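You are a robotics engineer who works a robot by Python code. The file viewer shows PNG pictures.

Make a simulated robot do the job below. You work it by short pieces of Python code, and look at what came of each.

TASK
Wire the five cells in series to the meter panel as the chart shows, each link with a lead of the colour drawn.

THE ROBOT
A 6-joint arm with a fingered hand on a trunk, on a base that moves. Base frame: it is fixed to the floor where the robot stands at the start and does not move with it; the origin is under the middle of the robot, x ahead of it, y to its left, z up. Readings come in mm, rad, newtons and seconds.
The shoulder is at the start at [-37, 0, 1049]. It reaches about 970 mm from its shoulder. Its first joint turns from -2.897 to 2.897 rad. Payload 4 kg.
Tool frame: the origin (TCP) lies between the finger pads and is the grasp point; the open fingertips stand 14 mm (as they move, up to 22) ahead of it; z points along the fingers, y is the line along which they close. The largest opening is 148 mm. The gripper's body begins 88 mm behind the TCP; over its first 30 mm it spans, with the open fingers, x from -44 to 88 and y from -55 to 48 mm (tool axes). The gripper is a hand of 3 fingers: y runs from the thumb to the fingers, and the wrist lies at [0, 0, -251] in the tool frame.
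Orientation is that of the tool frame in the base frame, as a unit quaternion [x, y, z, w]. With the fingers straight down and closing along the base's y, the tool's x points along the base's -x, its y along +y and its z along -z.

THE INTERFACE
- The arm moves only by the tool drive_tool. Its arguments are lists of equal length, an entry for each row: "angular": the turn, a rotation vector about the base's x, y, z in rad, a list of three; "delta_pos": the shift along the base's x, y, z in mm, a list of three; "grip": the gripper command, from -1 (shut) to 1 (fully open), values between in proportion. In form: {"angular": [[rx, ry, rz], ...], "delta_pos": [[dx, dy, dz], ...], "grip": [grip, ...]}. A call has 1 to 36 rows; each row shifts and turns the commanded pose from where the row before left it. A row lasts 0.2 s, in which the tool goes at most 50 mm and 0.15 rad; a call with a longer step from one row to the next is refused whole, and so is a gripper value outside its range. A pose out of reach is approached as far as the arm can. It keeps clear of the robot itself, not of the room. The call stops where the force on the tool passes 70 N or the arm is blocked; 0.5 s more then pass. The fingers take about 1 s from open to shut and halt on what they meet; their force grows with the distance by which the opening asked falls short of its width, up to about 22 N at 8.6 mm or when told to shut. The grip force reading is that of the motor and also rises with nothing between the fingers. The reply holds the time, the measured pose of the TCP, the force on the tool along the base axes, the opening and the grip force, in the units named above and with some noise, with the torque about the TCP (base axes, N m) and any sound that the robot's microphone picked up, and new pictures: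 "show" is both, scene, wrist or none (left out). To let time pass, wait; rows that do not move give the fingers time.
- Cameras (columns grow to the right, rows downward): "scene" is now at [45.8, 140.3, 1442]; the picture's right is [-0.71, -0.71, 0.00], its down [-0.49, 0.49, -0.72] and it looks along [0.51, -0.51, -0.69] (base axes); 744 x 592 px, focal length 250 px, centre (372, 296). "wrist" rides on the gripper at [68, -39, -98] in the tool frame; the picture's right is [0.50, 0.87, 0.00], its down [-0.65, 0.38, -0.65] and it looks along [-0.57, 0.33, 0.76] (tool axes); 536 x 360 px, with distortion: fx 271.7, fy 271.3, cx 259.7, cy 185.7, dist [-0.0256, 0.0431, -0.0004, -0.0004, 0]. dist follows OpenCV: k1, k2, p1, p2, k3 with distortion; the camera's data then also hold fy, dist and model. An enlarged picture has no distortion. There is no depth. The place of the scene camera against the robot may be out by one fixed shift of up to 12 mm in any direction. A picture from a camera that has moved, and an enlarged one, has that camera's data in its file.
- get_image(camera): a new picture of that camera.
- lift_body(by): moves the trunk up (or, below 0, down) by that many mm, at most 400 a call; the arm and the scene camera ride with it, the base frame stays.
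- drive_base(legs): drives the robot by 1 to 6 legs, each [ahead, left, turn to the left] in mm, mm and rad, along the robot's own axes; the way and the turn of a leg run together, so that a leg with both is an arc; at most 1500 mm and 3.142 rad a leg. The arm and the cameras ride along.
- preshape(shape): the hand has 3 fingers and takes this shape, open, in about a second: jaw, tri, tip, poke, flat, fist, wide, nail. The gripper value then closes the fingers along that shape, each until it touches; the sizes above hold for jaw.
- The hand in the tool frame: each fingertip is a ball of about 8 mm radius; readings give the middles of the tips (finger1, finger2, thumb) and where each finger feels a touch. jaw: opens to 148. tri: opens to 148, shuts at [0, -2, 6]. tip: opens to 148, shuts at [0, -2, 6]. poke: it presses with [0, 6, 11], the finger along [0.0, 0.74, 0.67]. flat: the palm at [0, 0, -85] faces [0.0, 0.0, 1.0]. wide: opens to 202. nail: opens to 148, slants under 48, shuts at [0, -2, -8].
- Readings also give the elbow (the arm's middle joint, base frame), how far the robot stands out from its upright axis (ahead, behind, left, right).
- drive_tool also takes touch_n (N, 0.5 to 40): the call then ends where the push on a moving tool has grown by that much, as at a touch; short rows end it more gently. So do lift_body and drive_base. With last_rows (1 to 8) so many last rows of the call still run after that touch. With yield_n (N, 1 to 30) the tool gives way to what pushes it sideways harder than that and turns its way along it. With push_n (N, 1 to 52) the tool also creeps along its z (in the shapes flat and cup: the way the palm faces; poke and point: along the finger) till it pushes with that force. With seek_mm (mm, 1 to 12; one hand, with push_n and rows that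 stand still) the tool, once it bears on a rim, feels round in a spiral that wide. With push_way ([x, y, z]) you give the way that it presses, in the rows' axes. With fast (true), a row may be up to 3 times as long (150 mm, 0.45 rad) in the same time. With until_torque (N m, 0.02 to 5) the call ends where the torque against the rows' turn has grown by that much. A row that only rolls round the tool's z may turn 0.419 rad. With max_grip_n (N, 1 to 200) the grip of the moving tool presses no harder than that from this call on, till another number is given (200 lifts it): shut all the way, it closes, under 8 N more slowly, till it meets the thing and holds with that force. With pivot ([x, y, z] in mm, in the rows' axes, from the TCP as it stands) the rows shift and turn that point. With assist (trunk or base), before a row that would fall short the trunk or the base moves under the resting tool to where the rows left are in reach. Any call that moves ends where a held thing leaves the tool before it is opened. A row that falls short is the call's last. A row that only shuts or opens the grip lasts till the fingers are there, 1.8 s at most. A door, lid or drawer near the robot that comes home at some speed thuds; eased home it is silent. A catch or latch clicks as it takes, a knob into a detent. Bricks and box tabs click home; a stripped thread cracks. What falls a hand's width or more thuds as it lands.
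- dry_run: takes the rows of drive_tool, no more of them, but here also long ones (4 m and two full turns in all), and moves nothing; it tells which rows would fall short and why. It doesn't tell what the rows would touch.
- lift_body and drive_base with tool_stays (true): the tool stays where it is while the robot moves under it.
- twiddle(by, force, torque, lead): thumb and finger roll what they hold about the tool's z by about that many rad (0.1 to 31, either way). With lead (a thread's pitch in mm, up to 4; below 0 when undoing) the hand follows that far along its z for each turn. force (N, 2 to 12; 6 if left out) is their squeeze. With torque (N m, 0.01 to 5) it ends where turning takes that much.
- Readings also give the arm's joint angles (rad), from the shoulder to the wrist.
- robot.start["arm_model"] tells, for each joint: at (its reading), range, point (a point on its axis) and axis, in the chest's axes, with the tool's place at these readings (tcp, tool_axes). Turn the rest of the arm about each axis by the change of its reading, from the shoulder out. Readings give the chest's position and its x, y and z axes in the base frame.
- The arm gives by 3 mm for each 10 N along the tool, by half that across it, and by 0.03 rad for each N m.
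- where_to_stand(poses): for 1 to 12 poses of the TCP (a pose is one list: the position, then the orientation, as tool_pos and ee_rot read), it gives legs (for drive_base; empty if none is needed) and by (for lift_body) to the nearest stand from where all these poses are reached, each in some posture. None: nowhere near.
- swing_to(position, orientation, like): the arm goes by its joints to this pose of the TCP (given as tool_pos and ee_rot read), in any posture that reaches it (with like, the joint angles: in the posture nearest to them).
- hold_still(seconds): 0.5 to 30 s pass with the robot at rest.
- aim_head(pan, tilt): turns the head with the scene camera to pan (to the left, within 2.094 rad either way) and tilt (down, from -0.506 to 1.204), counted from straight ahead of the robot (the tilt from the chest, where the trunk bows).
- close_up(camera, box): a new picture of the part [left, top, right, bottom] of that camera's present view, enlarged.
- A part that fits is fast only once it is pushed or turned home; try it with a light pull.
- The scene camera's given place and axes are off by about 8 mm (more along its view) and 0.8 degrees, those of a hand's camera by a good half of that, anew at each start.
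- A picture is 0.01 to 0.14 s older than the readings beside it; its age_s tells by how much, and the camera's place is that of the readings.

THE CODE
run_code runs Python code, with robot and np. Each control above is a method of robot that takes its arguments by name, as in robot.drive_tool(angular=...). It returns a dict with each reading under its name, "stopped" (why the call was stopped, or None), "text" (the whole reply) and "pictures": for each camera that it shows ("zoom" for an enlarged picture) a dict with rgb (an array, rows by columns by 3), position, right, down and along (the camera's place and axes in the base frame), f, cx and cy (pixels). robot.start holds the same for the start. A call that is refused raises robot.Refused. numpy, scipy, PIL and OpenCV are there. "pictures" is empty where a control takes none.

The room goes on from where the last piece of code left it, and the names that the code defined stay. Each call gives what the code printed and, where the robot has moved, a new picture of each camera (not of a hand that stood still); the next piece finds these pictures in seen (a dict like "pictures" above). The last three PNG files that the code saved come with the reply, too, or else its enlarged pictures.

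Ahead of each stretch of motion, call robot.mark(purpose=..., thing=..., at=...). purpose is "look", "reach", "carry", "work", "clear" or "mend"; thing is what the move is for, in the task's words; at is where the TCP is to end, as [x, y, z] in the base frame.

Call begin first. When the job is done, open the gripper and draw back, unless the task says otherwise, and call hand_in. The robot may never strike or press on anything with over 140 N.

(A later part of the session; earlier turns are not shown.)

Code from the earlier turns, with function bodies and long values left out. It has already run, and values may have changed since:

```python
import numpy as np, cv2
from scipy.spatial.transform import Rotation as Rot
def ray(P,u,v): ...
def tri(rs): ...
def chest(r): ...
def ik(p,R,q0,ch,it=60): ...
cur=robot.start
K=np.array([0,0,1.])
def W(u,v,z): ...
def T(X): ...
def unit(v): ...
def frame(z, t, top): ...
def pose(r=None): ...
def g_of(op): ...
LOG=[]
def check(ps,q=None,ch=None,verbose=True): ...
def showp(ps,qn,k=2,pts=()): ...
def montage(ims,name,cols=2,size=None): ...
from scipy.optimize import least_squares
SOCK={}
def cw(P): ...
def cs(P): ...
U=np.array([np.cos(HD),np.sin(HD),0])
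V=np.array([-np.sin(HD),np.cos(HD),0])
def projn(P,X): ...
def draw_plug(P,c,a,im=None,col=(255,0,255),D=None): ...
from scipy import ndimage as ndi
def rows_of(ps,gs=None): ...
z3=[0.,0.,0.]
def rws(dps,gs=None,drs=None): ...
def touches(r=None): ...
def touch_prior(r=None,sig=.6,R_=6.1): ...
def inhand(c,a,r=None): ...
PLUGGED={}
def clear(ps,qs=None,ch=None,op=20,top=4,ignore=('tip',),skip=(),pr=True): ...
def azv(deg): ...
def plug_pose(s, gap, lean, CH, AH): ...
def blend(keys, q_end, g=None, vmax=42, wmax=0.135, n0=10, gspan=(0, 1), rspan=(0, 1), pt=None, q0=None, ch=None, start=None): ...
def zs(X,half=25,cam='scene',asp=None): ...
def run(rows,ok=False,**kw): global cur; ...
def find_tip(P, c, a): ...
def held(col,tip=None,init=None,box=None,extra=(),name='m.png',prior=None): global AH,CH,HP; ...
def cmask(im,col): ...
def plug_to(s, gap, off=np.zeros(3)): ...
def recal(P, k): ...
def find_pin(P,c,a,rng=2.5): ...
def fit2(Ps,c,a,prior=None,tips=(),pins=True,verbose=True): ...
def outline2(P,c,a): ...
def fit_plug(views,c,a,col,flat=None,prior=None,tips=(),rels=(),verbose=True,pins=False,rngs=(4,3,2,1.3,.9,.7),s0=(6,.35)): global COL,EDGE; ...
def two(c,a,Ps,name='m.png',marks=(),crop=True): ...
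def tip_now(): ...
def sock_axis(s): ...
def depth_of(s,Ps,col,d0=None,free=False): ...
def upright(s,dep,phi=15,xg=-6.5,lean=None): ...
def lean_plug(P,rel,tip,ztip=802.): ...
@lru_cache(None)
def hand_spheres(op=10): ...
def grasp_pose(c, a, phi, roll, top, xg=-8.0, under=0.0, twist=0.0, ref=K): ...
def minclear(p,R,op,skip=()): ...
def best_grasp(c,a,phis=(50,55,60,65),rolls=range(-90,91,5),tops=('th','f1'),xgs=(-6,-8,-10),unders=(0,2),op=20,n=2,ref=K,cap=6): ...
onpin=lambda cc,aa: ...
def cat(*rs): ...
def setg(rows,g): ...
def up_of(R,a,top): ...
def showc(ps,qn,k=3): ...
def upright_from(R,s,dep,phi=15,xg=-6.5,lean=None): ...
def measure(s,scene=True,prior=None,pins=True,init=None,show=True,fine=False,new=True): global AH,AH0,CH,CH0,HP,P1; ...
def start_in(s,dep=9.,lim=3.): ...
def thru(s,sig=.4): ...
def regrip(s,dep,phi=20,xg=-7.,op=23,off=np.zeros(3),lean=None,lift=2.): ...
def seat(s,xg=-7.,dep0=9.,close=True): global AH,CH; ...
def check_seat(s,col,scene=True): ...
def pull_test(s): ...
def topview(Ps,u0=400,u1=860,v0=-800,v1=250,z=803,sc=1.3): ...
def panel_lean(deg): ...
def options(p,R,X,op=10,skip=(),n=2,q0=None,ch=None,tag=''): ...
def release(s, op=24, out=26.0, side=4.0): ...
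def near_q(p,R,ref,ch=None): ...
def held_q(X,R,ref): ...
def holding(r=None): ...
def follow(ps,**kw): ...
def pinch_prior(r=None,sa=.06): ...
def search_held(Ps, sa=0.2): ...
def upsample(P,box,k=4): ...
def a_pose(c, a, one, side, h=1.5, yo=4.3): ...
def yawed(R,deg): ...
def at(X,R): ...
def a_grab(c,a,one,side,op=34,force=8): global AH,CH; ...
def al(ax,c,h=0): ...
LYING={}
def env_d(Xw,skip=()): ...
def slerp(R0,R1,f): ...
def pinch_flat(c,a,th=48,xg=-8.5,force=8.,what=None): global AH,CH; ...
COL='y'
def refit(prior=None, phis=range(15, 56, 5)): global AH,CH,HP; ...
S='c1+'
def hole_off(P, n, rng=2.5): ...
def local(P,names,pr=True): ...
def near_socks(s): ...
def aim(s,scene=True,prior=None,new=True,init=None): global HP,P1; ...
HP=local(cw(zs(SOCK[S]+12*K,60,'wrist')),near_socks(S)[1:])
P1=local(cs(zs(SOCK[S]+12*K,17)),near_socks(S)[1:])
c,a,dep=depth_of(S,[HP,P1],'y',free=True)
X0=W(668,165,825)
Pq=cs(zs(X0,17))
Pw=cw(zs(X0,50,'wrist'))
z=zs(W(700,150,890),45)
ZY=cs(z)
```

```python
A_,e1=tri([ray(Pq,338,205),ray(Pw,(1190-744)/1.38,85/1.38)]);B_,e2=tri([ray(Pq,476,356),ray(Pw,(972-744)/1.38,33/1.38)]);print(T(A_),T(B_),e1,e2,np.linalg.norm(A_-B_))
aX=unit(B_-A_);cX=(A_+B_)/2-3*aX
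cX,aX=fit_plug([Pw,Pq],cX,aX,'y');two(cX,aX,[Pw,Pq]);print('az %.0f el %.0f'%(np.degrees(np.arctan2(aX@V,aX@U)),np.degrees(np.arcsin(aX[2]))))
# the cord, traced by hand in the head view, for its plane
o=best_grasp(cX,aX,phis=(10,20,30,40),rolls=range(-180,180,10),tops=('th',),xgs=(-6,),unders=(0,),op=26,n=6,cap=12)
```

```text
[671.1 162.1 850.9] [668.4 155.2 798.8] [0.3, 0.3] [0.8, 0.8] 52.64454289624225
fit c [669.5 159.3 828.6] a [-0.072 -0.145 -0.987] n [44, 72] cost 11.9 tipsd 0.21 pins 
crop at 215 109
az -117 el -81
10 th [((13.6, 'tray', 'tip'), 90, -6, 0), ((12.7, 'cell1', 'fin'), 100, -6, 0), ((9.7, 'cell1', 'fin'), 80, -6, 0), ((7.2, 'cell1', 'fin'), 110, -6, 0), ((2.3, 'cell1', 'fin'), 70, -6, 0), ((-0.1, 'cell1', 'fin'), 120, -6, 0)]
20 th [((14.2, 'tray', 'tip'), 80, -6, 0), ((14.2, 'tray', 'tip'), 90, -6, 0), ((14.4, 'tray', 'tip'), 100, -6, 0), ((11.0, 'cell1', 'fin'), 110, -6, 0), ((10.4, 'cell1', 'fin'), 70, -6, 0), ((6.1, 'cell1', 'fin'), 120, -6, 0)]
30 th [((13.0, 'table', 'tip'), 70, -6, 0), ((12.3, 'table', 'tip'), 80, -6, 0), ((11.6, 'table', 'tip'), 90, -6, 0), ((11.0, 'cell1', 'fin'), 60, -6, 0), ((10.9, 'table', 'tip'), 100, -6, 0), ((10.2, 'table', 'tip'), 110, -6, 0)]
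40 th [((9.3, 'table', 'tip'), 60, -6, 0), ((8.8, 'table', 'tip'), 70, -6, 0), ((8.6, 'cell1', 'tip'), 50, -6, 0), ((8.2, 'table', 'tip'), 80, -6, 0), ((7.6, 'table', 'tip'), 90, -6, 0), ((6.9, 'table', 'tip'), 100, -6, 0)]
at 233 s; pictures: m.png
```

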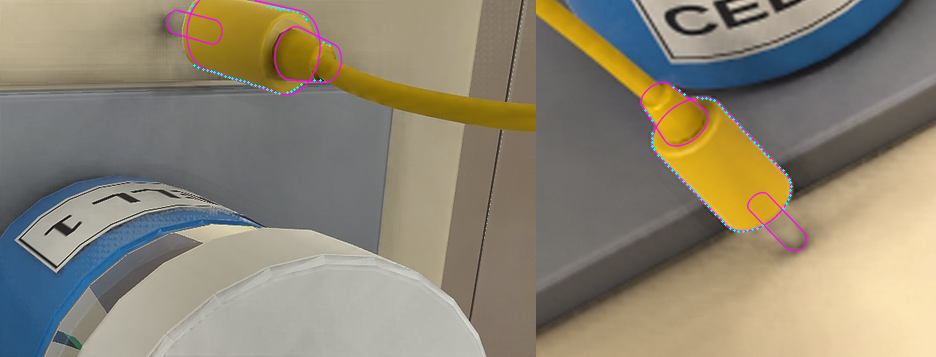

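```python
from scipy.interpolate import CubicSpline
def resamp(X,n):
    s=np.r_[0,np.cumsum(np.linalg.norm(np.diff(X,axis=0),axis=1))];f=CubicSpline(s,X);Y=f(np.linspace(0,s[-1],300))
    s=np.r_[0,np.cumsum(np.linalg.norm(np.diff(Y,axis=0),axis=1))];t=np.linspace(0,s[-1],n);return np.array([np.interp(t,s,Y[:,i]) for i in range(3)]).T
def fit_cord(views,e0,e1,mid,col,L=None,n=26,scs=(25,12,6,3,1.5)):
    # e0,e1: (centre, axis) of the two plugs; mid: rough points between
    A,B=e0[0]-23*e0[1],e1[0]-23*e1[1];X=resamp(np.array([A,A-10*e0[1]]+list(mid)+[B-10*e1[1],B]),n);D=[]
    for P in views:
        m=cmask(P['rgb'],col);di=ndi.distance_transform_edt(m);ridge=m&(di>=ndi.maximum_filter(di,3)-.7)&(di>.9);D.append(ndi.gaussian_filter(ndi.distance_transform_edt(~ridge),1.))
    for sc in scs:
        def res(x):
            Y=np.vstack([A,x.reshape(-1,3),B]);d=np.diff(Y,axis=0);l=np.linalg.norm(d,axis=1);t=np.vstack([-e0[1],d/l[:,None],e1[1]])
            out=[(l-l.mean())/.5,(np.diff(t,axis=0)/.22).ravel(),(np.diff(t,2,axis=0)/.2).ravel()]
            if L: out.append([(l.sum()-L)/3])
            Z=np.vstack([Y[1:-1],(Y[1:]+Y[:-1])/2])
            for P,dd in zip(views,D):
                q=projn(P,Z);dep=(Z-P['position'])@P['along'];h,w=dd.shape;ok=(dep>20)&(q[:,0]>0)&(q[:,1]>0)&(q[:,0]<w-1)&(q[:,1]<h-1)
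                e=np.where(ok,ndi.map_coordinates(dd,[np.clip(q[:,1],0,h-1),np.clip(q[:,0],0,w-1)],order=1)*dep/P['f'],3*sc);out.append(3*e/np.sqrt(e*e+sc*sc))
            return np.concatenate(out)
        s=least_squares(res,X[1:-1].ravel(),max_nfev=25,diff_step=1e-4);X=np.vstack([A,s.x.reshape(-1,3),B])
    print('cord length %.0f'%np.linalg.norm(np.diff(X,axis=0),axis=1).sum());return X
def draw_cord(P,X,im=None):
    im=P['rgb'].copy() if im is None else im
    for x,q in zip(X,projn(P,X)):
        if (x-P['position'])@P['along']>20: cv2.circle(im,(int(q[0]),int(q[1])),2,(255,0,255),-1)
    return im
def wrist_full():
    return cw(robot.close_up(camera='wrist',box=[0,0,536,360])['pictures']['zoom'])
PW=wrist_full();e0=(SOCK['c1+']+13*K,-K)
CD=fit_cord([ZY,PW],e0,(cX,aX),[W(730,150,965),W(705,205,950),W(685,190,890)],'y',L=257)
print(np.array([T(x) for x in CD]).round().astype(int).tolist());montage([draw_cord(ZY,CD),draw_cord(PW,CD)],'m.png',2)
```

```text
cord length 250
[[728, 116, 936], [727, 118, 946], [725, 120, 955], [722, 122, 964], [718, 128, 972], [713, 136, 977], [709, 145, 979], [705, 154, 980], [701, 163, 979], [696, 172, 979], [690, 180, 979], [683, 187, 977], [677, 192, 971], [672, 195, 963], [668, 196, 954], [667, 194, 944], [668, 190, 935], [670, 186, 927], [672, 182, 918], [673, 178, 909], [675, 175, 899], [675, 172, 890], [675, 170, 880], [675, 168, 870], [673, 165, 861], [671, 163, 851]]
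at 233 s; pictures: m.png
```

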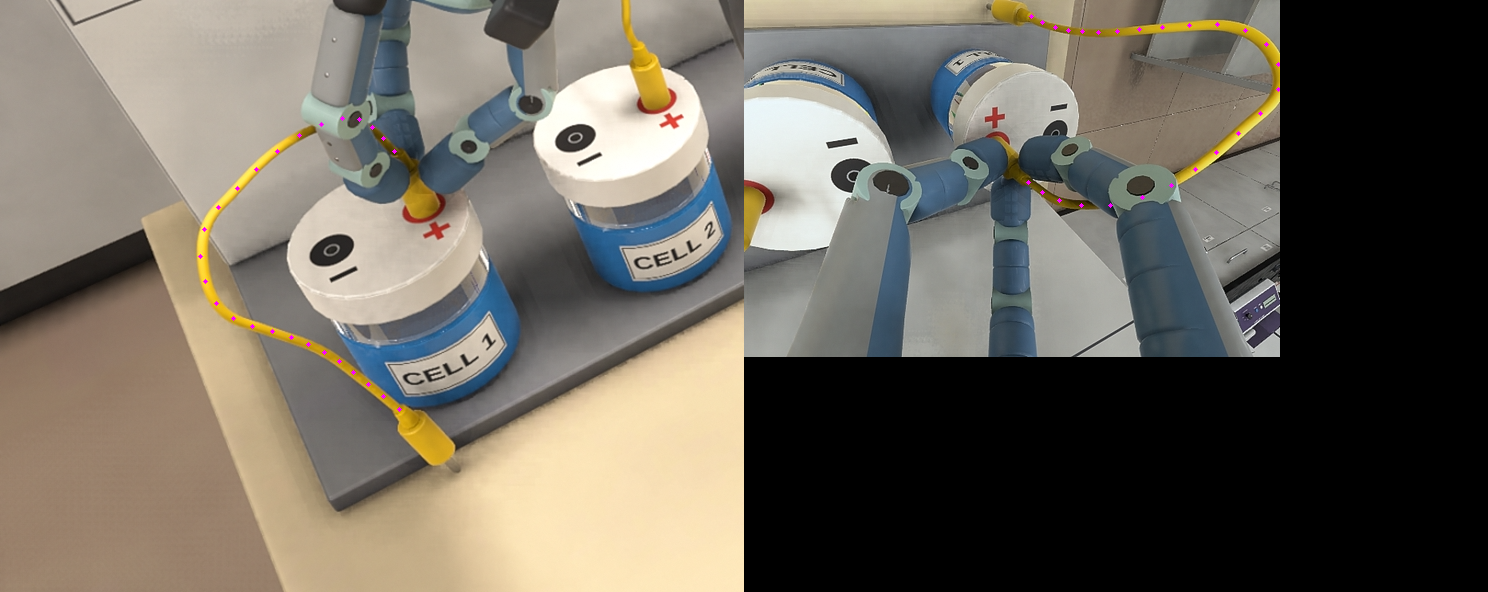

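```python
CORDS={}
_env1=env_d if 'CORDS' not in env_d.__code__.co_names else _env1
from scipy.spatial import cKDTree
def env_d(Xw,skip=()):
    D=_env1(Xw,skip)
    for k,tr in CORDS.items():
        if k not in skip: D['cord '+k]=tr.query(Xw)[0]-1.75
    return D
def add_cord(k,X,trim=(0,0)):
    Y=resamp(X,int(np.linalg.norm(np.diff(X,axis=0),axis=1).sum()/3));CORDS[k]=cKDTree(Y[int(trim[0]/3):len(Y)-int(trim[1]/3)])
def gen_grasp(c,a,l,phi,tw,xg=-3.):
    l=unit(l-(l@a)*a);ph=np.radians(phi);z=a*np.cos(ph)-l*np.sin(ph);t=a*np.sin(ph)+l*np.cos(ph)
    R=frame(z,Rot.from_rotvec(z*np.radians(tw)).apply(t),'th');return c+xg*a-R@np.array([0,0,5.]),R
def hclear(p,R,op,skip=()):
    X,r,n=hand_spheres(op);D=env_d(X@R.T+p,skip);return {k:float((d-r).min()) for k,d in D.items()}
def worst(d): k=min(d,key=d.get);return round(d[k],1),k
add_cord('y1',CD);out=[]
for az in range(-180,180,15):
    for phi in(15,22,30):
        for tw in range(-180,180,15):
            p,R=gen_grasp(cX,aX,azv(az),phi,tw);out.append((worst(hclear(p,R,34)),az,phi,tw))
for phi in(15,22,30):
    print(phi,sorted([o for o in out if o[2]==phi],key=lambda o:-o[0][0])[:9])
```

```text
15 [((-5.1, 'cord y1'), -135, 15, -45), ((-6.9, 'cord y1'), -135, 15, -75), ((-7.9, 'cord y1'), -120, 15, -165), ((-7.9, 'cord y1'), -120, 15, -60), ((-7.9, 'cord y1'), -120, 15, -45), ((-7.9, 'cord y1'), -120, 15, -30), ((-7.9, 'cord y1'), -120, 15, 60), ((-7.9, 'cord y1'), -120, 15, 90), ((-8.4, 'cord y1'), -150, 15, 45)]
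22 [((4.0, 'cord y1'), -120, 22, -45), ((2.5, 'cord y1'), -120, 22, 75), ((-0.5, 'cell1'), -135, 22, -45), ((-1.2, 'cord y1'), -135, 22, 75), ((-2.7, 'cord y1'), -105, 22, -165), ((-2.7, 'cord y1'), -105, 22, -45), ((-2.7, 'cord y1'), -105, 22, -30), ((-2.7, 'cord y1'), -105, 22, 75), ((-2.7, 'cord y1'), -105, 22, 90)]
30 [((3.9, 'cord y1'), -180, 30, 0), ((3.5, 'cell1'), -165, 30, -105), ((3.5, 'cell1'), -165, 30, 15), ((1.6, 'cord y1'), -180, 30, 15), ((1.4, 'cord y1'), -120, 30, -45), ((1.4, 'cord y1'), -120, 30, 75), ((0.9, 'cord y1'), -150, 30, -90), ((0.9, 'cord y1'), -150, 30, 30), ((0.8, 'cord y1'), 165, 30, 0)]
at 233 s; pictures: none, as the robot has not moved
```

```python
out=[]
for az in range(140,260,8):
    for phi in(26,32,38):
        for tw in range(-60,61,8):
            p,R=gen_grasp(cX,aX,azv(az),phi,tw,xg=-2.);out.append((worst(hclear(p,R,30)),az-360,phi,tw))
for phi in(26,32,38):
    print(phi,sorted([o for o in out if o[2]==phi],key=lambda o:-o[0][0])[:7])
for az,phi,tw in[(-180,32,4),(-164,32,12),(-172,38,4)]:
    p,R=gen_grasp(cX,aX,azv(az),phi,tw,xg=-2.);best=[]
    for aa in range(140,260,10):
        for el in(0,15,30,45):
            d=azv(aa)*np.cos(np.radians(el))+K*np.sin(np.radians(el));LYING['X']=(cX,aX)
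            best.append((min(worst(hclear(p+d*s_,R,36)) for s_ in(10,20,30,45,60)),aa-360,el));LYING.clear()
    print(az,phi,tw,sorted(best,key=lambda o:-o[0][0])[:4])
    for dtw in(0,120,-120):
        p,R=gen_grasp(cX,aX,azv(az),phi,tw+dtw,xg=-2.);options(p,R,cX,op=30,tag='  tw %d'%(tw+dtw))
print(cur['joint angles'])
```

```text
26 [((2.6, 'cell1'), -124, 26, -44), ((2.1, 'cord y1'), -116, 26, -44), ((1.1, 'cell1'), -108, 26, -44), ((1.0, 'cell1'), -156, 26, 20), ((0.8, 'cord y1'), -164, 26, 20), ((0.1, 'cell1'), -108, 26, -36), ((-0.2, 'cord y1'), -140, 26, -52)]
32 [((7.1, 'cord y1'), -172, 32, 20), ((6.5, 'cell1'), -180, 32, 4), ((6.2, 'cell1'), -172, 32, 12), ((5.8, 'cell1'), -164, 32, 20), ((5.6, 'cord y1'), -180, 32, 20), ((5.5, 'cord y1'), -180, 32, 12), ((5.3, 'cord y1'), -188, 32, -4)]
38 [((9.2, 'table'), -212, 38, -20), ((8.7, 'table'), -220, 38, -20), ((8.6, 'tray'), -220, 38, -28), ((8.6, 'table'), -172, 38, 20), ((8.5, 'table'), -204, 38, -12), ((8.2, 'cell1'), -212, 38, -28), ((8.1, 'table'), -212, 38, -12)]
-180 32 4 [((9.1, 'lying X'), -190, 30), ((9.1, 'lying X'), -190, 45), ((8.7, 'lying X'), -200, 45), ((8.5, 'lying X'), -190, 15)]
  tw 4 [-0.29  0.59  0.    1.66 -0.9   0.46  1.21] sight (-9, 'palm') [('cell1', (7, 'tip', 0)), ('cord y1', (7, 'palm', 0))]
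  tw 4 [-0.29  0.59  0.    1.66  2.24 -0.46 -1.93] sight (-9, 'palm') [('cell1', (7, 'tip', 0)), ('cord y1', (7, 'palm', 0))]
  tw 124 [-0.29  0.59  0.    1.66  2.24 -0.46  0.16] sight (-10, 'palm') [('cord y1', (-13, 'cam', 0)), ('cell1', (7, 'tip', 0))]
  tw 124 [-0.29  0.59  0.    1.66 -0.9   0.46 -2.98] sight (-10, 'palm') [('cord y1', (-13, 'cam', 0)), ('cell1', (7, 'tip', 0))]
  tw -116 [-0.29  0.59  0.    1.66  2.24 -0.46  2.25] sight (-11, 'palm') [('cord y1', (3, 'palm', 0)), ('cell1', (7, 'tip', 0))]
  tw -116 [-0.29  0.59  0.    1.66 -0.9   0.46 -0.89] sight (-11, 'palm') [('cord y1', (3, 'palm', 0)), ('cell1', (7, 'tip', 0))]
-164 32 12 [((8.8, 'lying X'), -180, 15), ((8.8, 'lying X'), -180, 45), ((8.7, 'cell1'), -190, 45), ((8.6, 'lying X'), -180, 30)]
  tw 12 [-0.22  0.56  0.    1.7  -0.6   0.31  0.78] sight (-11, 'palm') [('cell1', (3, 'tip', 0)), ('cord y1', (10, 'palm', 0))]
  tw 12 [-0.22  0.56  0.    1.7   2.54 -0.31 -2.36] sight (-11, 'palm') [('cell1', (3, 'tip', 0)), ('cord y1', (10, 'palm', 0))]
  tw 132 [-0.22  0.56  0.    1.7  -0.6   0.31  2.87] sight (-11, 'palm') [('cord y1', (-12, 'cam', 0)), ('cell1', (3, 'tip', 0))]
  tw 132 [-0.22  0.56  0.    1.7   2.54 -0.31 -0.27] sight (-11, 'palm') [('cord y1', (-12, 'cam', 0)), ('cell1', (3, 'tip', 0))]
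  tw -108 [-0.22  0.56  0.    1.7   2.54 -0.31  1.83] sight (-12, 'palm') [('cell1', (3, 'tip', 0)), ('cord y1', (8, 'palm', 0))]
  tw -108 [-0.22  0.56  0.    1.7  -0.6   0.31 -1.32] sight (-12, 'palm') [('cell1', (3, 'tip', 0)), ('cord y1', (8, 'palm', 0))]
-172 38 4 [((8.9, 'lying X'), -180, 45), ((8.8, 'lying X'), -190, 45), ((8.8, 'lying X'), -180, 15), ((8.8, 'lying X'), -180, 30)]
  tw 4 [-0.26  0.56  0.    1.78 -1.29  0.3   1.46] sight (-31, 'arm') [('cell1', (4, 'tip', 0)), ('table', (15, 'fin', 0))]
  tw 4 [-0.26  0.56  0.    1.78  1.86 -0.3  -1.69] sight (-30, 'arm') [('cell1', (4, 'tip', 0)), ('table', (15, 'fin', 0))]
  tw 124 [-0.26  0.56  0.    1.78  1.86 -0.3   0.41] sight (-30, 'arm') [('cord y1', (-8, 'cam', 0)), ('cell1', (4, 'tip', 0))]
  tw 124 [-0.26  0.56  0.    1.78 -1.29  0.3  -2.73] sight (-30, 'arm') [('cord y1', (-8, 'cam', 0)), ('cell1', (4, 'tip', 0))]
  tw -116 [-0.26  0.56  0.    1.78 -1.29  0.3  -0.64] sight (-30, 'arm') [('cell1', (4, 'tip', 0)), ('table', (15, 'fin', 0))]
  tw -116 [-0.26  0.56  0.    1.78  1.86 -0.3   2.5 ] sight (-30, 'arm') [('cell1', (4, 'tip', 0)), ('table', (15, 'fin', 0))]
[0.096, 0.93, 0.0, 0.648, -2.667, -1.48, 2.021]
at 233 s; pictures: none, as the robot has not moved
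```

```python
pg,Rg=gen_grasp(cX,aX,azv(-178),32,8,xg=-2.);dA=azv(175)*np.cos(np.radians(40))+K*np.sin(np.radians(40))
qe=near_q(pg+55*dA,Rg,[-.3,.6,0,1.7,-.9,.5,1.2]);p0,R0=pose()
p1=p0+20*K+22*azv(-118);q1=ik(p1,R0,cur['joint angles'],chest(cur))[0]
rows,ps,qn=blend([W(675,85,958),W(620,105,925)],qe,g=g_of(36),q0=q1,wmax=.135,rspan=(.1,.95));showp(ps,qn);clear(ps,qn,op=36,top=5)
clear([(p0+(p1-p0)*f,R0) for f in(.2,.4,.6,.8,1)],op=28,top=5)
```

```text
0 [720.  93. 949.] z [-0.09  0.44 -0.89] q [ 0.12  0.87  0.    0.72 -2.66 -1.49  1.99]
2 [685.  84. 957.] z [-0.13  0.47 -0.87] q [ 0.15  0.75  0.    0.94 -2.63 -1.45  1.98]
4 [677.  86. 958.] z [ 0.04  0.6  -0.8 ] q [ 0.2   0.61  0.    1.27 -2.41 -1.21  1.89]
6 [655.  89. 954.] z [ 0.23  0.62 -0.75] q [ 0.22  0.46  0.    1.61 -2.17 -0.95  1.79]
8 [629.  96. 939.] z [ 0.4   0.53 -0.74] q [ 0.17  0.33  0.    1.9  -1.91 -0.65  1.69]
10 [621. 108. 921.] z [ 0.53  0.35 -0.77] q [ 0.03  0.27  0.    2.05 -1.6  -0.3   1.56]
12 [621. 127. 902.] z [ 0.56  0.12 -0.82] q [-0.16  0.3   0.    2.02 -1.26  0.07  1.43]
14 [623. 153. 879.] z [ 0.49 -0.08 -0.87] q [-0.3   0.41  0.    1.86 -0.96  0.4   1.31]
15 [625. 164. 870.] z [ 0.47 -0.11 -0.88] q [-0.32  0.45  0.    1.81 -0.91  0.46  1.29]
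clear [('cord y1', (9, 'fin', 0)), ('plug c1+', (14, 'tip', 0)), ('cell2', (30, 'tip', 0)), ('cell1', (34, 'tip', 0)), ('plug c2+', (37, 'fin', 0))]
clear [('cord y1', (-4, 'fin', 0)), ('plug c1+', (4, 'tip', 0)), ('cell1', (14, 'tip', 0)), ('cell2', (25, 'fin', 0)), ('plug c2+', (34, 'fin', 1))]
at 233 s; pictures: none, as the robot has not moved
```

```python
robot.mark(purpose='clear',thing='plug in cell 1 plus',at=[float(x) for x in p1])
run(rws([-1.5*K],[g_of(28)]),ok=True)
robot.mark(purpose='reach',thing='second yellow plug, for cell 2 minus',at=[float(x) for x in pg])
d=p1-p0+1.5*K;rows['grip']=[max(g,g_of(30)) for g in rows['grip']]
run(cat(rws([d*.15,d*.38,d*.47]),rows))
Pw=cw(zs(cX,70,'wrist'));Pq=cs(zs(cX,20));montage([cv2.resize(draw_plug(Pw,cX,aX),None,fx=1.38,fy=1.38,interpolation=cv2.INTER_CUBIC),draw_plug(Pq,cX,aX)],'m.png',2)
```

```text
t 234.0 | uvz [729.6 112.9 928.4] F [ 0.3  0.5 -1.5] w 23.9 gf 0.1 q [0.1, 0.93, 0.0, 0.65, -2.66, -1.48, 2.02] 
    stops so far 1
t 238.2 | uvz [623.5 163.7 870.3] F [-0.3  0.2  0. ] w 35.5 gf 0.0 q [-0.32, 0.45, 0.0, 1.82, -0.92, 0.45, 1.29] 
    stops so far 1
at 238 s; pictures: scene, wrist, m.png
```

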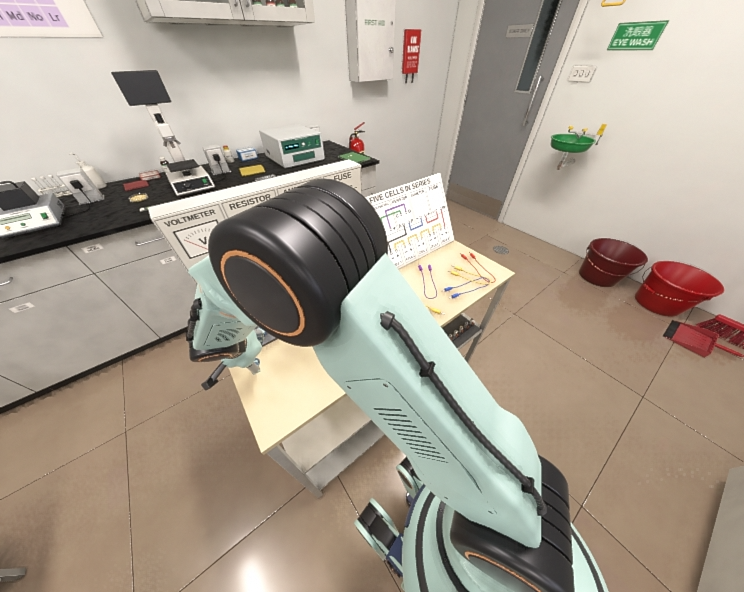

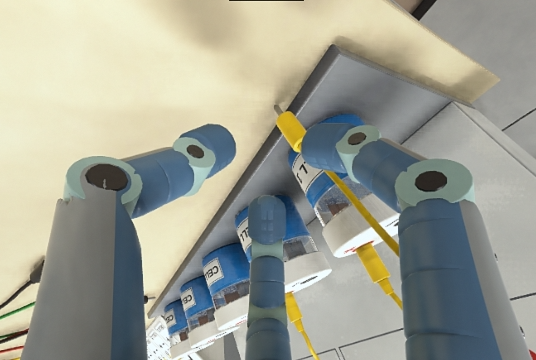

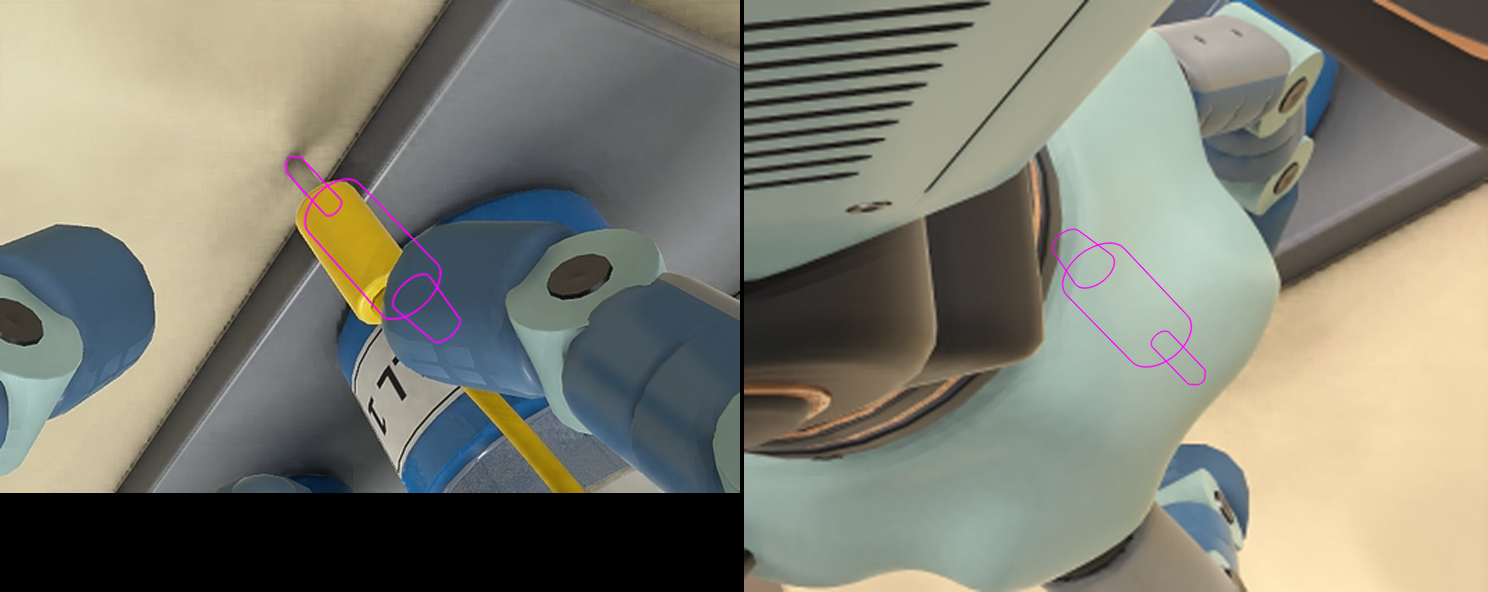

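```python
t0=cX+29*aX
pr=lambda c,a:np.r_[(c+29*a-t0)[:2]/1.5,(c+29*a-t0)[2]/.4]
a0=unit(aX+.14*U+.03*V);c2,a2=fit_plug([Pw],t0-29*a0,a0,'y',prior=pr,pins=True);print('az %.0f el %.0f'%(np.degrees(np.arctan2(a2@V,a2@U)),np.degrees(np.arcsin(a2[2]))))
PW=wrist_full();montage([draw_plug(Pw,c2,a2),draw_cord(PW,CD)],'m.png',2)
```

```text
fit c [666.9 158.3 828.6] a [ 0.042 -0.115 -0.992] n [56] cost 6.1 tipsd 0.63 pins [(-0.0, 2.9)]
az -70 el -83
at 238 s; pictures: m.png
```

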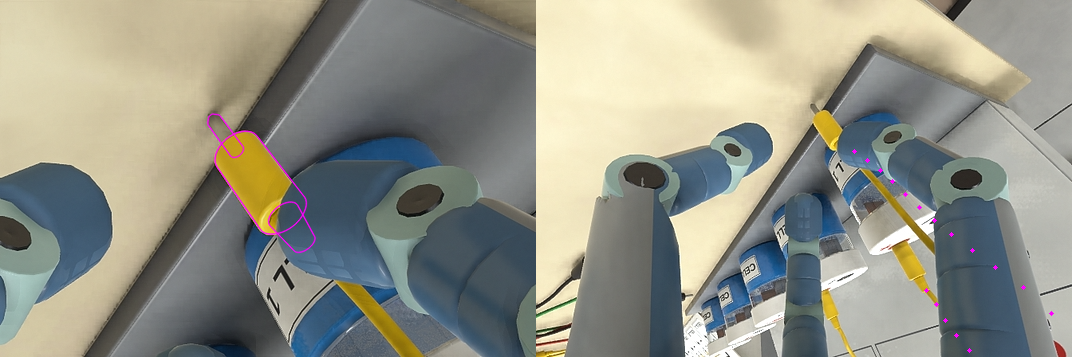

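```python
cm=(c2*2+cX)/3;am=unit(a2+aX);pg,Rg=gen_grasp(cm,am,azv(-178),32,8,xg=-2.);p0,R0=pose()
ps=[(p0+(pg-p0)*f,slerp(R0,Rg,f)) for f in(0,.14,.36,.58,.76,.9,.975,1)];qs=check(ps);clear(ps,qs,op=34)
run(rows_of(ps,[g_of(x) for x in(36,36,36,36,34,32,32)]));touches()
Pw=cw(zs(cm,58,'wrist'));c2,a2=fit_plug([Pw],cm,am,'y',prior=pr,pins=True);montage([cv2.resize(draw_plug(Pw,c2,a2),None,fx=1.5,fy=1.5,interpolation=cv2.INTER_CUBIC)],'m.png',1)
print('grasp centre - axis',T(pose()[0]+pose()[1]@np.array([0,0,5.])-(c2-2*a2)))
```

```text
rows 7 err 0.0001 step 0.04 qend [-0.28  0.57  0.    1.73 -1.1   0.38  1.44] min [-0.32  0.45  0.    1.73 -1.1   0.38  1.28] max [-0.28  0.57  0.    1.82 -0.91  0.46  1.44] min|q6| 0.38
clear [('cell1', (8, 'tip', 7)), ('cord y1', (11, 'tip', 4)), ('table', (16, 'fin', 7)), ('tray', (17, 'tip', 7))]
t 240.0 | uvz [665.4 161.2 836.9] F [-0.7 -0.4  0.5] w 31.0 gf 0.1 q [-0.28, 0.57, 0.0, 1.73, -1.08, 0.39, 1.44] 
    stops so far 1
   tipsW [array([681. , 180.9, 836.7]), array([676.9, 139.6, 839.3]), array([648.9, 161.6, 819.3])] touchW []
fit c [667.  159.1 828.3] a [ 0.052 -0.118 -0.992] n [73] cost 8.6 tipsd 0.51 pins [(-0.0, 2.5)]
grasp centre - axis [1.1 1.4 2.4]
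at 240 s; pictures: scene, wrist, m.png
```

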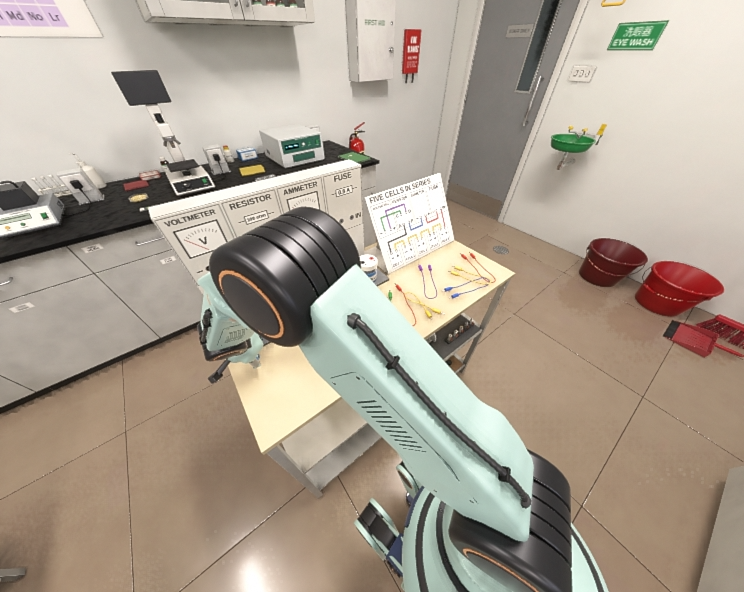

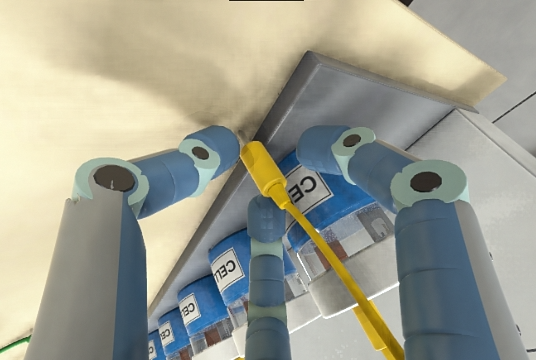

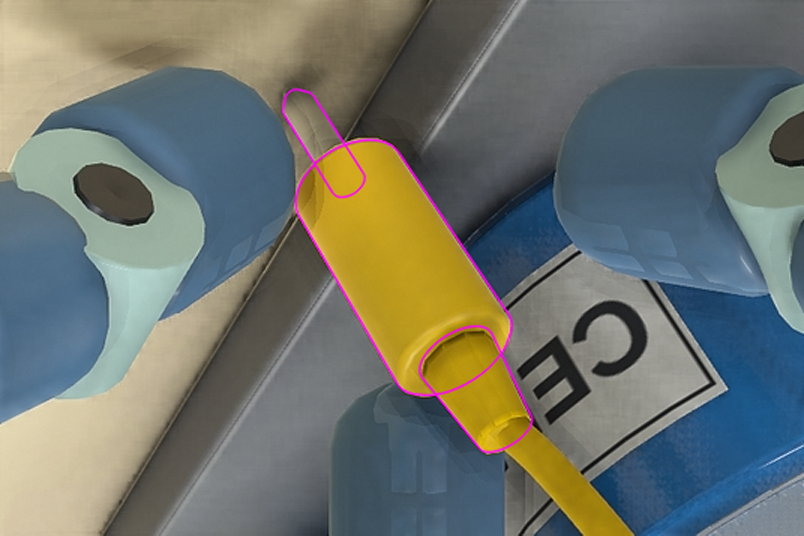

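```python
d=-4.2*K-1.4*V-.6*U
run(rws([d*.5,d*.5,z3,z3,z3],[g_of(28),g_of(22),g_of(16),g_of(11),-1]),max_grip_n=14,ok=True);touches();print(cur['fingertips'],cur['touch'])
CH,AH=inhand(c2,a2);TOP='th';c,a=measure(None,scene=False,prior=touch_prior(sig=.8))
```

```text
t 241.9 | uvz [665.4 158.1 831.7] F [ 0.1 -0.3  0.2] w 18.1 gf 13.8 q [-0.28, 0.58, 0.0, 1.73, -1.11, 0.38, 1.46] 
    stops so far 1
   tipsW [array([672.1, 168.5, 831.4]), array([669.9, 147.3, 831.7]), array([657. , 158.6, 821.4])] touchW [array([669.4, 163.5, 830.8]), array([668.4, 152.9, 830.6]), array([662.1, 159.5, 824.2])]
[[11.0, 5.0, 2.7], [-10.3, 4.3, 3.3], [0.3, -12.6, 4.4]] [[5.8, 2.6, 2.3], [-4.8, 2.2, 3.0], [1.5, -6.8, 4.5]]
fit c [666.5 157.6 828.3] a [ 0.279 -0.078 -0.957] n [42] cost 5.6 tipsd 0.54 pins [(-0.1, 3.3)]
in hand c [-0.23 -0.8   3.48] a [ 0.   -0.26  0.97] phi 14.9 az -89
    touch x -2.0 r 6.7 ang -116
    touch x -1.2 r 5.3 ang 122
    touch x 2.5 r 5.8 ang -17
at 242 s; pictures: scene, wrist, m.png
```

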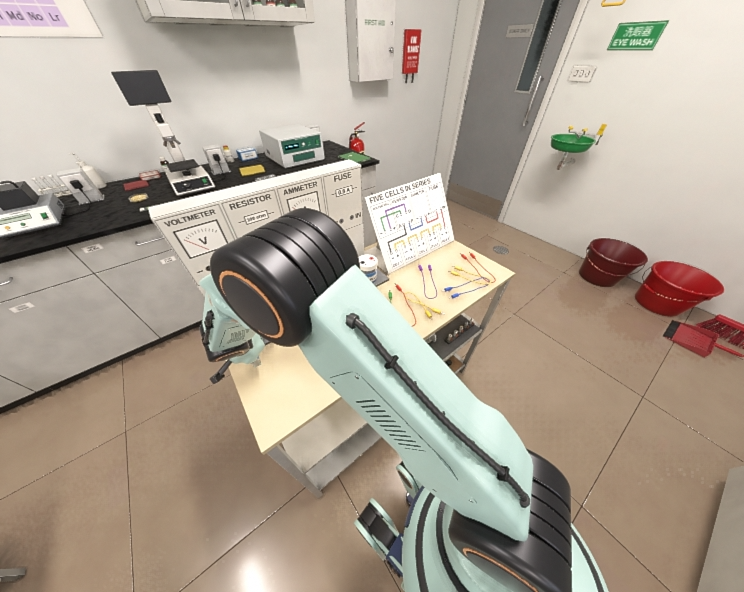

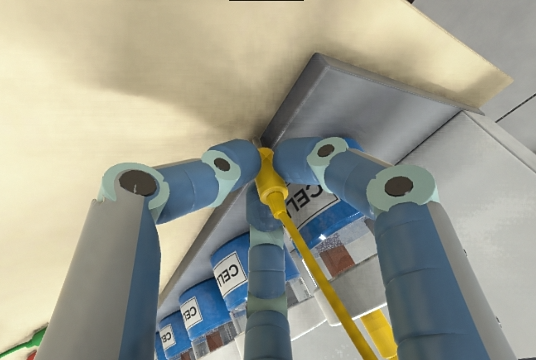

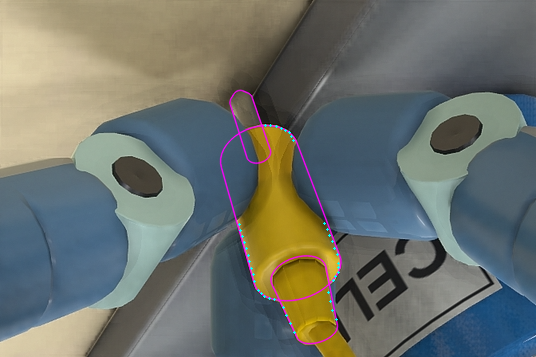

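```python
CORDS.clear();S='c2-'
add_cord('y2',np.array([W(728,6,936),W(728,8,960),W(735,3,985)]))
for az in(-120,-135,-150,-165,180,100,85):
    p,R=plug_pose(S,-16,azv(az),CH,AH);options(p,R,SOCK[S]+8*K,op=24,n=2,tag='%d'%az,skip=())
    print('    ',{k:round(v) for k,v in hclear(p,R,24).items() if v<15})
```

```text
-120 [ 0.11  0.69  0.    1.11 -2.86 -1.04  1.98] sight (9, 'tip') [('cell2', (-3, 'tip', 0)), ('plug c2+', (3, 'fin', 0))]
-120 [ 0.11  0.69  0.    1.11  0.28  1.04 -1.16] sight (9, 'tip') [('cell2', (-3, 'tip', 0)), ('plug c2+', (3, 'fin', 0))]
     {'cell2': -3, 'plug c2+': 3, 'cord y2': 10}
-135 [ 0.09  0.65  0.    1.19  0.24  0.95 -0.88] sight (-8, 'cam') [('cell2', (-3, 'tip', 0)), ('plug c2+', (12, 'fin', 0))]
     {'cell2': -3, 'plug c2+': 12, 'cord y2': 13}
-150 [ 0.07  0.62  0.    1.24  0.17  0.87 -0.57] sight (-3, 'cam') [('cell2', (-3, 'tip', 0)), ('cord y2', (6, 'fin', 0))]
     {'cell2': -3, 'cord y2': 6}
-165 [ 0.04  0.6   0.    1.27  0.07  0.83 -0.23] sight (6, 'tip') [('cell2', (-3, 'tip', 0)), ('cord y2', (-1, 'fin', 0))]
     {'cell2': -3, 'plug c2+': 9, 'cord y2': -1}
180 [ 0.01  0.6   0.    1.27 -0.04  0.83  0.13] sight (-4, 'fin') [('cord y2', (-10, 'fin', 0)), ('cell2', (-3, 'tip', 0))]
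     {'cell2': -3, 'plug c2+': 1, 'cord y2': -10}
100 [-0.07  0.82  0.    0.86 -0.28  1.3   1.67] sight (-21, 'arm') [('cell2', (-3, 'tip', 0)), ('plug c1+', (2, 'fin', 0))]
100 [-0.07  0.82  0.    0.86  2.86 -1.3  -1.48] sight (-21, 'arm') [('cell2', (-3, 'tip', 0)), ('plug c1+', (2, 'fin', 0))]
     {'cell2': -3, 'plug c1+': 2}
85 [-0.07  0.9   0.    0.69 -0.26  1.45  1.89] sight (-29, 'arm') [('cell2', (-3, 'tip', 0)), ('plug c1+', (0, 'fin', 0))]
     {'panel': 14, 'cell2': -3, 'plug c1+': 0}
at 242 s; pictures: none, as the robot has not moved
```

```python
p,R=plug_pose(S,7,azv(-128),CH,AH);qe=near_q(p,R,[.1,.65,0,1.2,.25,1,-1])
rows,ps,qn=blend([W(660,152,865),W(655,115,920),W(672,70,948),W(712,49,950)],qe,pt=CH,vmax=32,wmax=.13,rspan=(.05,.95));showc(ps,qn,2);cl=clear(ps,qn,op=18,top=5)
robot.mark(purpose='carry',thing='second yellow plug to cell 2 minus',at=[float(x) for x in p])
if min(x[1][0] for x in cl)>5:
    follow(ps);touches();print(cur['fingertips'],cur['touch']);c,a=aim(S,prior=touch_prior(sig=1.))
```

```text
0 [667. 158. 828.] [ 0.28 -0.08 -0.96] [-0.28  0.58  0.    1.73 -1.11  0.38  1.46]
2 [661. 154. 857.] [ 0.27 -0.12 -0.96] [-0.29  0.52  0.    1.74 -0.99  0.43  1.25]
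4 [658. 145. 885.] [ 0.22 -0.19 -0.96] [-0.28  0.48  0.    1.7  -0.79  0.53  0.88]
6 [655. 125. 911.] [ 0.15 -0.23 -0.96] [-0.24  0.44  0.    1.65 -0.58  0.63  0.51]
8 [657. 102. 930.] [ 0.07 -0.23 -0.97] [-0.18  0.42  0.    1.58 -0.38  0.73  0.14]
10 [668.  76. 946.] [ 0.02 -0.19 -0.98] [-0.08  0.44  0.    1.48 -0.17  0.83 -0.24]
12 [690.  57. 950.] [-0.01 -0.12 -0.99] [ 0.01  0.5   0.    1.33  0.04  0.93 -0.61]
14 [721.  47. 943.] [-0.   -0.02 -1.  ] [ 0.09  0.61  0.    1.17  0.22  1.02 -0.95]
15 [729.  46. 936.] [ 0.  0. -1.] [ 0.1   0.64  0.    1.13  0.25  1.04 -1.  ]
pin clearance [(5, 'tray'), (11, 'table'), (23, 'cell2')]
clear [('cell1', (11, 'tip', 0)), ('plug c2+', (11, 'fin', 15)), ('cord y2', (11, 'fin', 15)), ('tray', (12, 'tip', 0)), ('table', (16, 'fin', 0))]
t 245.3 | uvz [731.6  46.6 937.7] F [-0.2 -0.5 -0.7] w 17.5 gf 13.8 q [0.1, 0.65, 0.0, 1.12, 0.26, 1.04, -1.0] 
    stops so far 1
   tipsW [array([727.7,  57.1, 934.6]), array([742.8,  44.3, 935.7]), array([725.1,  37.8, 931. ])] touchW [array([728.8,  54. , 935.1]), array([737.7,  46.8, 935.1]), array([728.1,  42.4, 931.1])]
[[9.5, 4.9, 4.5], [-10.3, 4.3, 3.3], [-0.2, -12.3, 3.6]] [[6.7, 3.3, 3.6], [-4.7, 3.0, 3.5], [0.2, -7.0, 5.0]]
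   holes [('c2-', [-0.86, -0.14], np.float64(1.79))]
   holes [('c2-', [-0.14, 0.02], np.float64(1.63))]
fit c [732.2  46.7 933.4] a [ 0.047  0.036 -0.998] n [36, 35] cost 9.2 tipsd 0.35 pins [(-0.0, 2.4), (-0.0, 2.9)]
in hand c [-0.41 -0.71  4.25] a [-0.01 -0.2   0.98] phi 11.8 az -93
    touch x -1.5 r 8.1 ang -121
    touch x -1.4 r 5.5 ang 126
    touch x 2.0 r 6.0 ang -9
tip - socket [4.9 1.4 4.8] tilt 3.4
crop at 164 95
at 245 s; pictures: scene, wrist, m.png
```

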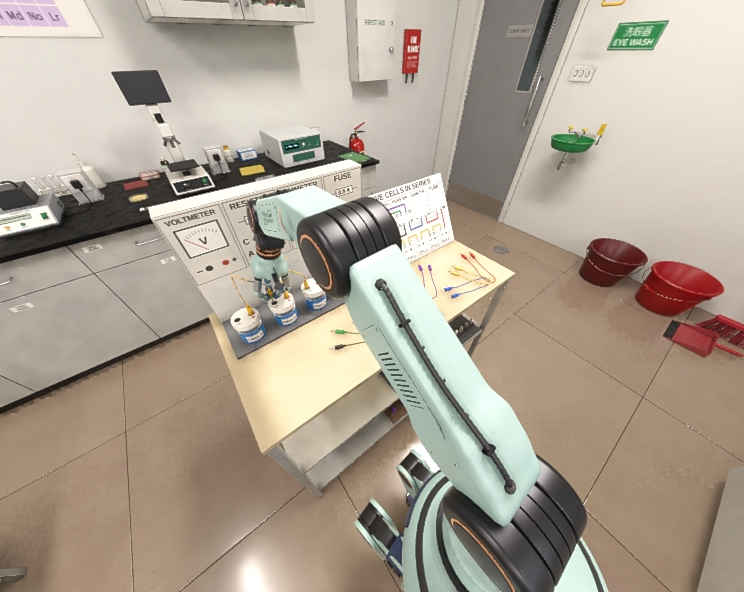

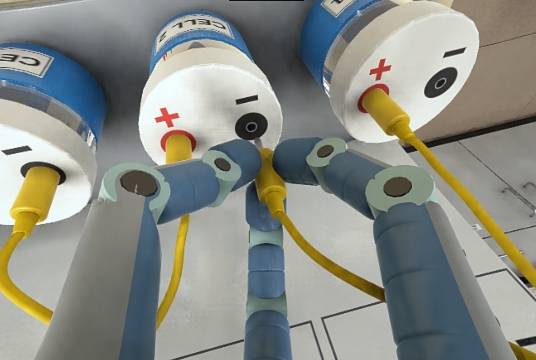

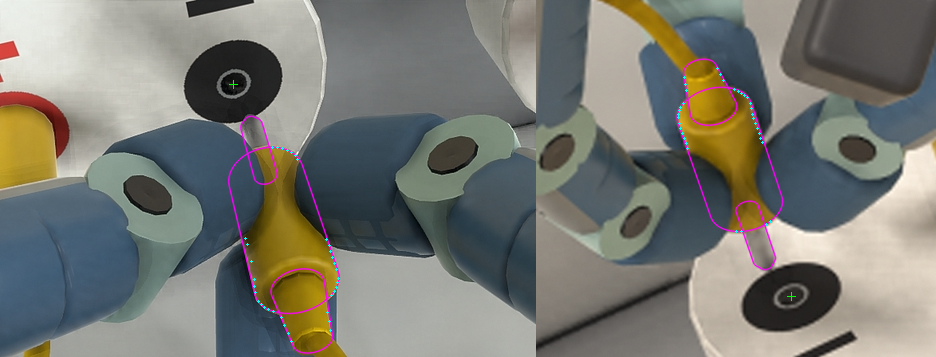

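```python
def align(s,gap=2.5,off=z3):
    p0,R0=pose();p1,R1=plug_to(s,gap,off);t0=tip_now();th_=CH+29*AH;t1=p1+R1@th_
    n=int(max(2,np.ceil(Rot.from_matrix(R1@R0.T).magnitude()/.07)+1,np.ceil(np.linalg.norm(t1-t0)/7)));ps=[(p0,R0)]
    for i in range(1,n+1):
        f=.5-.5*np.cos(np.pi*i/n);R=slerp(R0,R1,f);e=t1-t0;ax=sock_axis(s);ps.append((t0+(e-(e@ax)*ax)*f+(e@ax)*ax*(f*f if e@ax>0 else f**.5)-R@th_,R))
    follow(ps)
align(S,3.);c,a=aim(S,prior=touch_prior(sig=1.))
```

```text
t 246.2 | uvz [726.2  47.1 936.5] F [ 0.1  0.4 -0.2] w 17.5 gf 14.2 q [0.09, 0.67, 0.0, 1.08, 0.21, 1.1, -0.96] 
    stops so far 1
   holes [('c2-', [0.06, 0.02], np.float64(1.3))]
   holes [('c2-', [-0.06, -0.18], np.float64(1.57))]
fit c [727.3  46.9 932.6] a [-0.009  0.002 -1.   ] n [34, 38] cost 10.1 tipsd 0.41 pins [(0.1, 4.5), (-0.0, 3.1)]
in hand c [-1.02 -0.33  3.94] a [-0.   -0.21  0.98] phi 12.3 az -90
    touch x -1.0 r 7.4 ang -115
    touch x -1.9 r 5.4 ang 126
    touch x 2.2 r 6.1 ang -14
tip - socket [-1.6  0.6  3.9] tilt 0.5
crop at 160 82
at 246 s; pictures: scene, wrist, m.png
```

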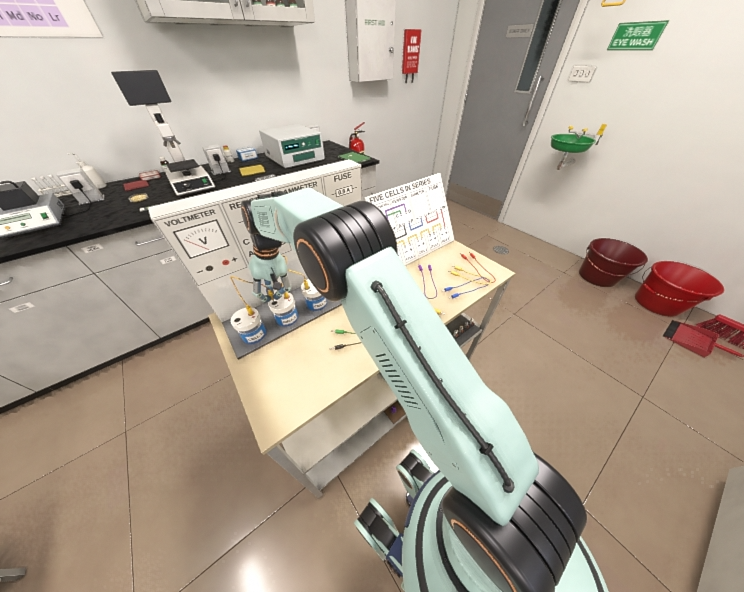

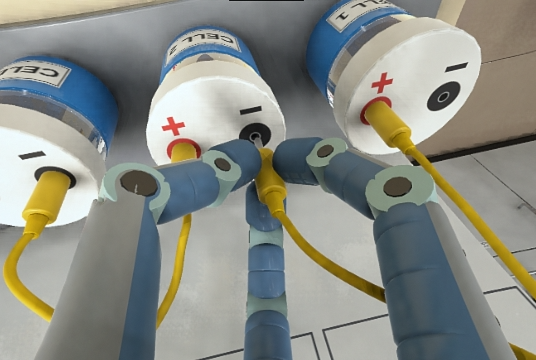

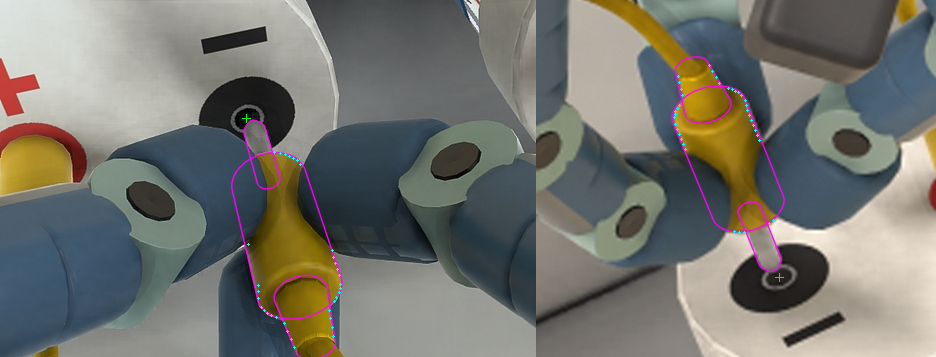

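```python
def seat_depth(s,scene=True,free=True):
    global HP,P1
    ax=sock_axis(s);HP=local(cw(zs(SOCK[s]-12*ax,62,'wrist')),near_socks(s)[1:] or [s],pr=False);Ps=[HP]
    if scene: P1=local(cs(zs(SOCK[s]-12*ax,17)),near_socks(s)[1:] or [s],pr=False);Ps.append(P1)
    c,a,dep=depth_of(s,Ps,COL,free=free and scene);two(c,a,Ps);return dep
def press(s,dep,lim=17,grip=20):
    ax=sock_axis(s);n=int(np.ceil((16-dep+9)/2.3))
    r=run(rws([2.3*ax]*n+[z3]),touch_n=lim,max_grip_n=grip,ok=True);touches();return r
d=start_in(S,dep=9);touches()
if d>5: press(S,d)
seat_depth(S)
```

```text
t 248.3 | uvz [727.4  46.2 926.5] F [ 0.8 -1.1  0.6] w 17.5 gf 14.3 q [0.09, 0.68, 0.0, 1.08, 0.21, 1.08, -0.96] STOP: stopped in row 6: the force on the tool changed by as much as was asked; the commanded pos
    stops so far 1
tip [-0.4 -0.3 -6.1]
   tipsW [array([723.4,  56.5, 923.2]), array([738.6,  43.8, 924.1]), array([720.7,  37.1, 920.4])] touchW [array([724.6,  52.6, 923.5]), array([733. ,  46.1, 924.1]), array([723.6,  42. , 920.4])]
t 251.1 | uvz [727.4  46.3 916.1] F [-1.2  0.7  4.8] w 16.9 gf 19.7 q [0.09, 0.7, 0.0, 1.09, 0.22, 1.05, -0.97] STOP: stopped in row 10: the force on the tool changed by as much as was asked; the commanded po
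    heard snap
    stops so far 1
   tipsW [array([723.1,  57.3, 913.5]), array([738.6,  43.9, 913.7]), array([721.5,  38.9, 911.5])] touchW [array([725. ,  52.4, 913.8]), array([733.7,  45.9, 913.4]), array([723.6,  41.9, 911.2])]
fit c [730.2  46.1 909.8] a [-0.107  0.015 -0.994] n [37, 37] cost 14.4 tipsd 0.53 pins 
depth 18.7 (scan 16.2) tilt 6.2
crop at 194 142
at 251 s; pictures: scene, wrist, m.png
```

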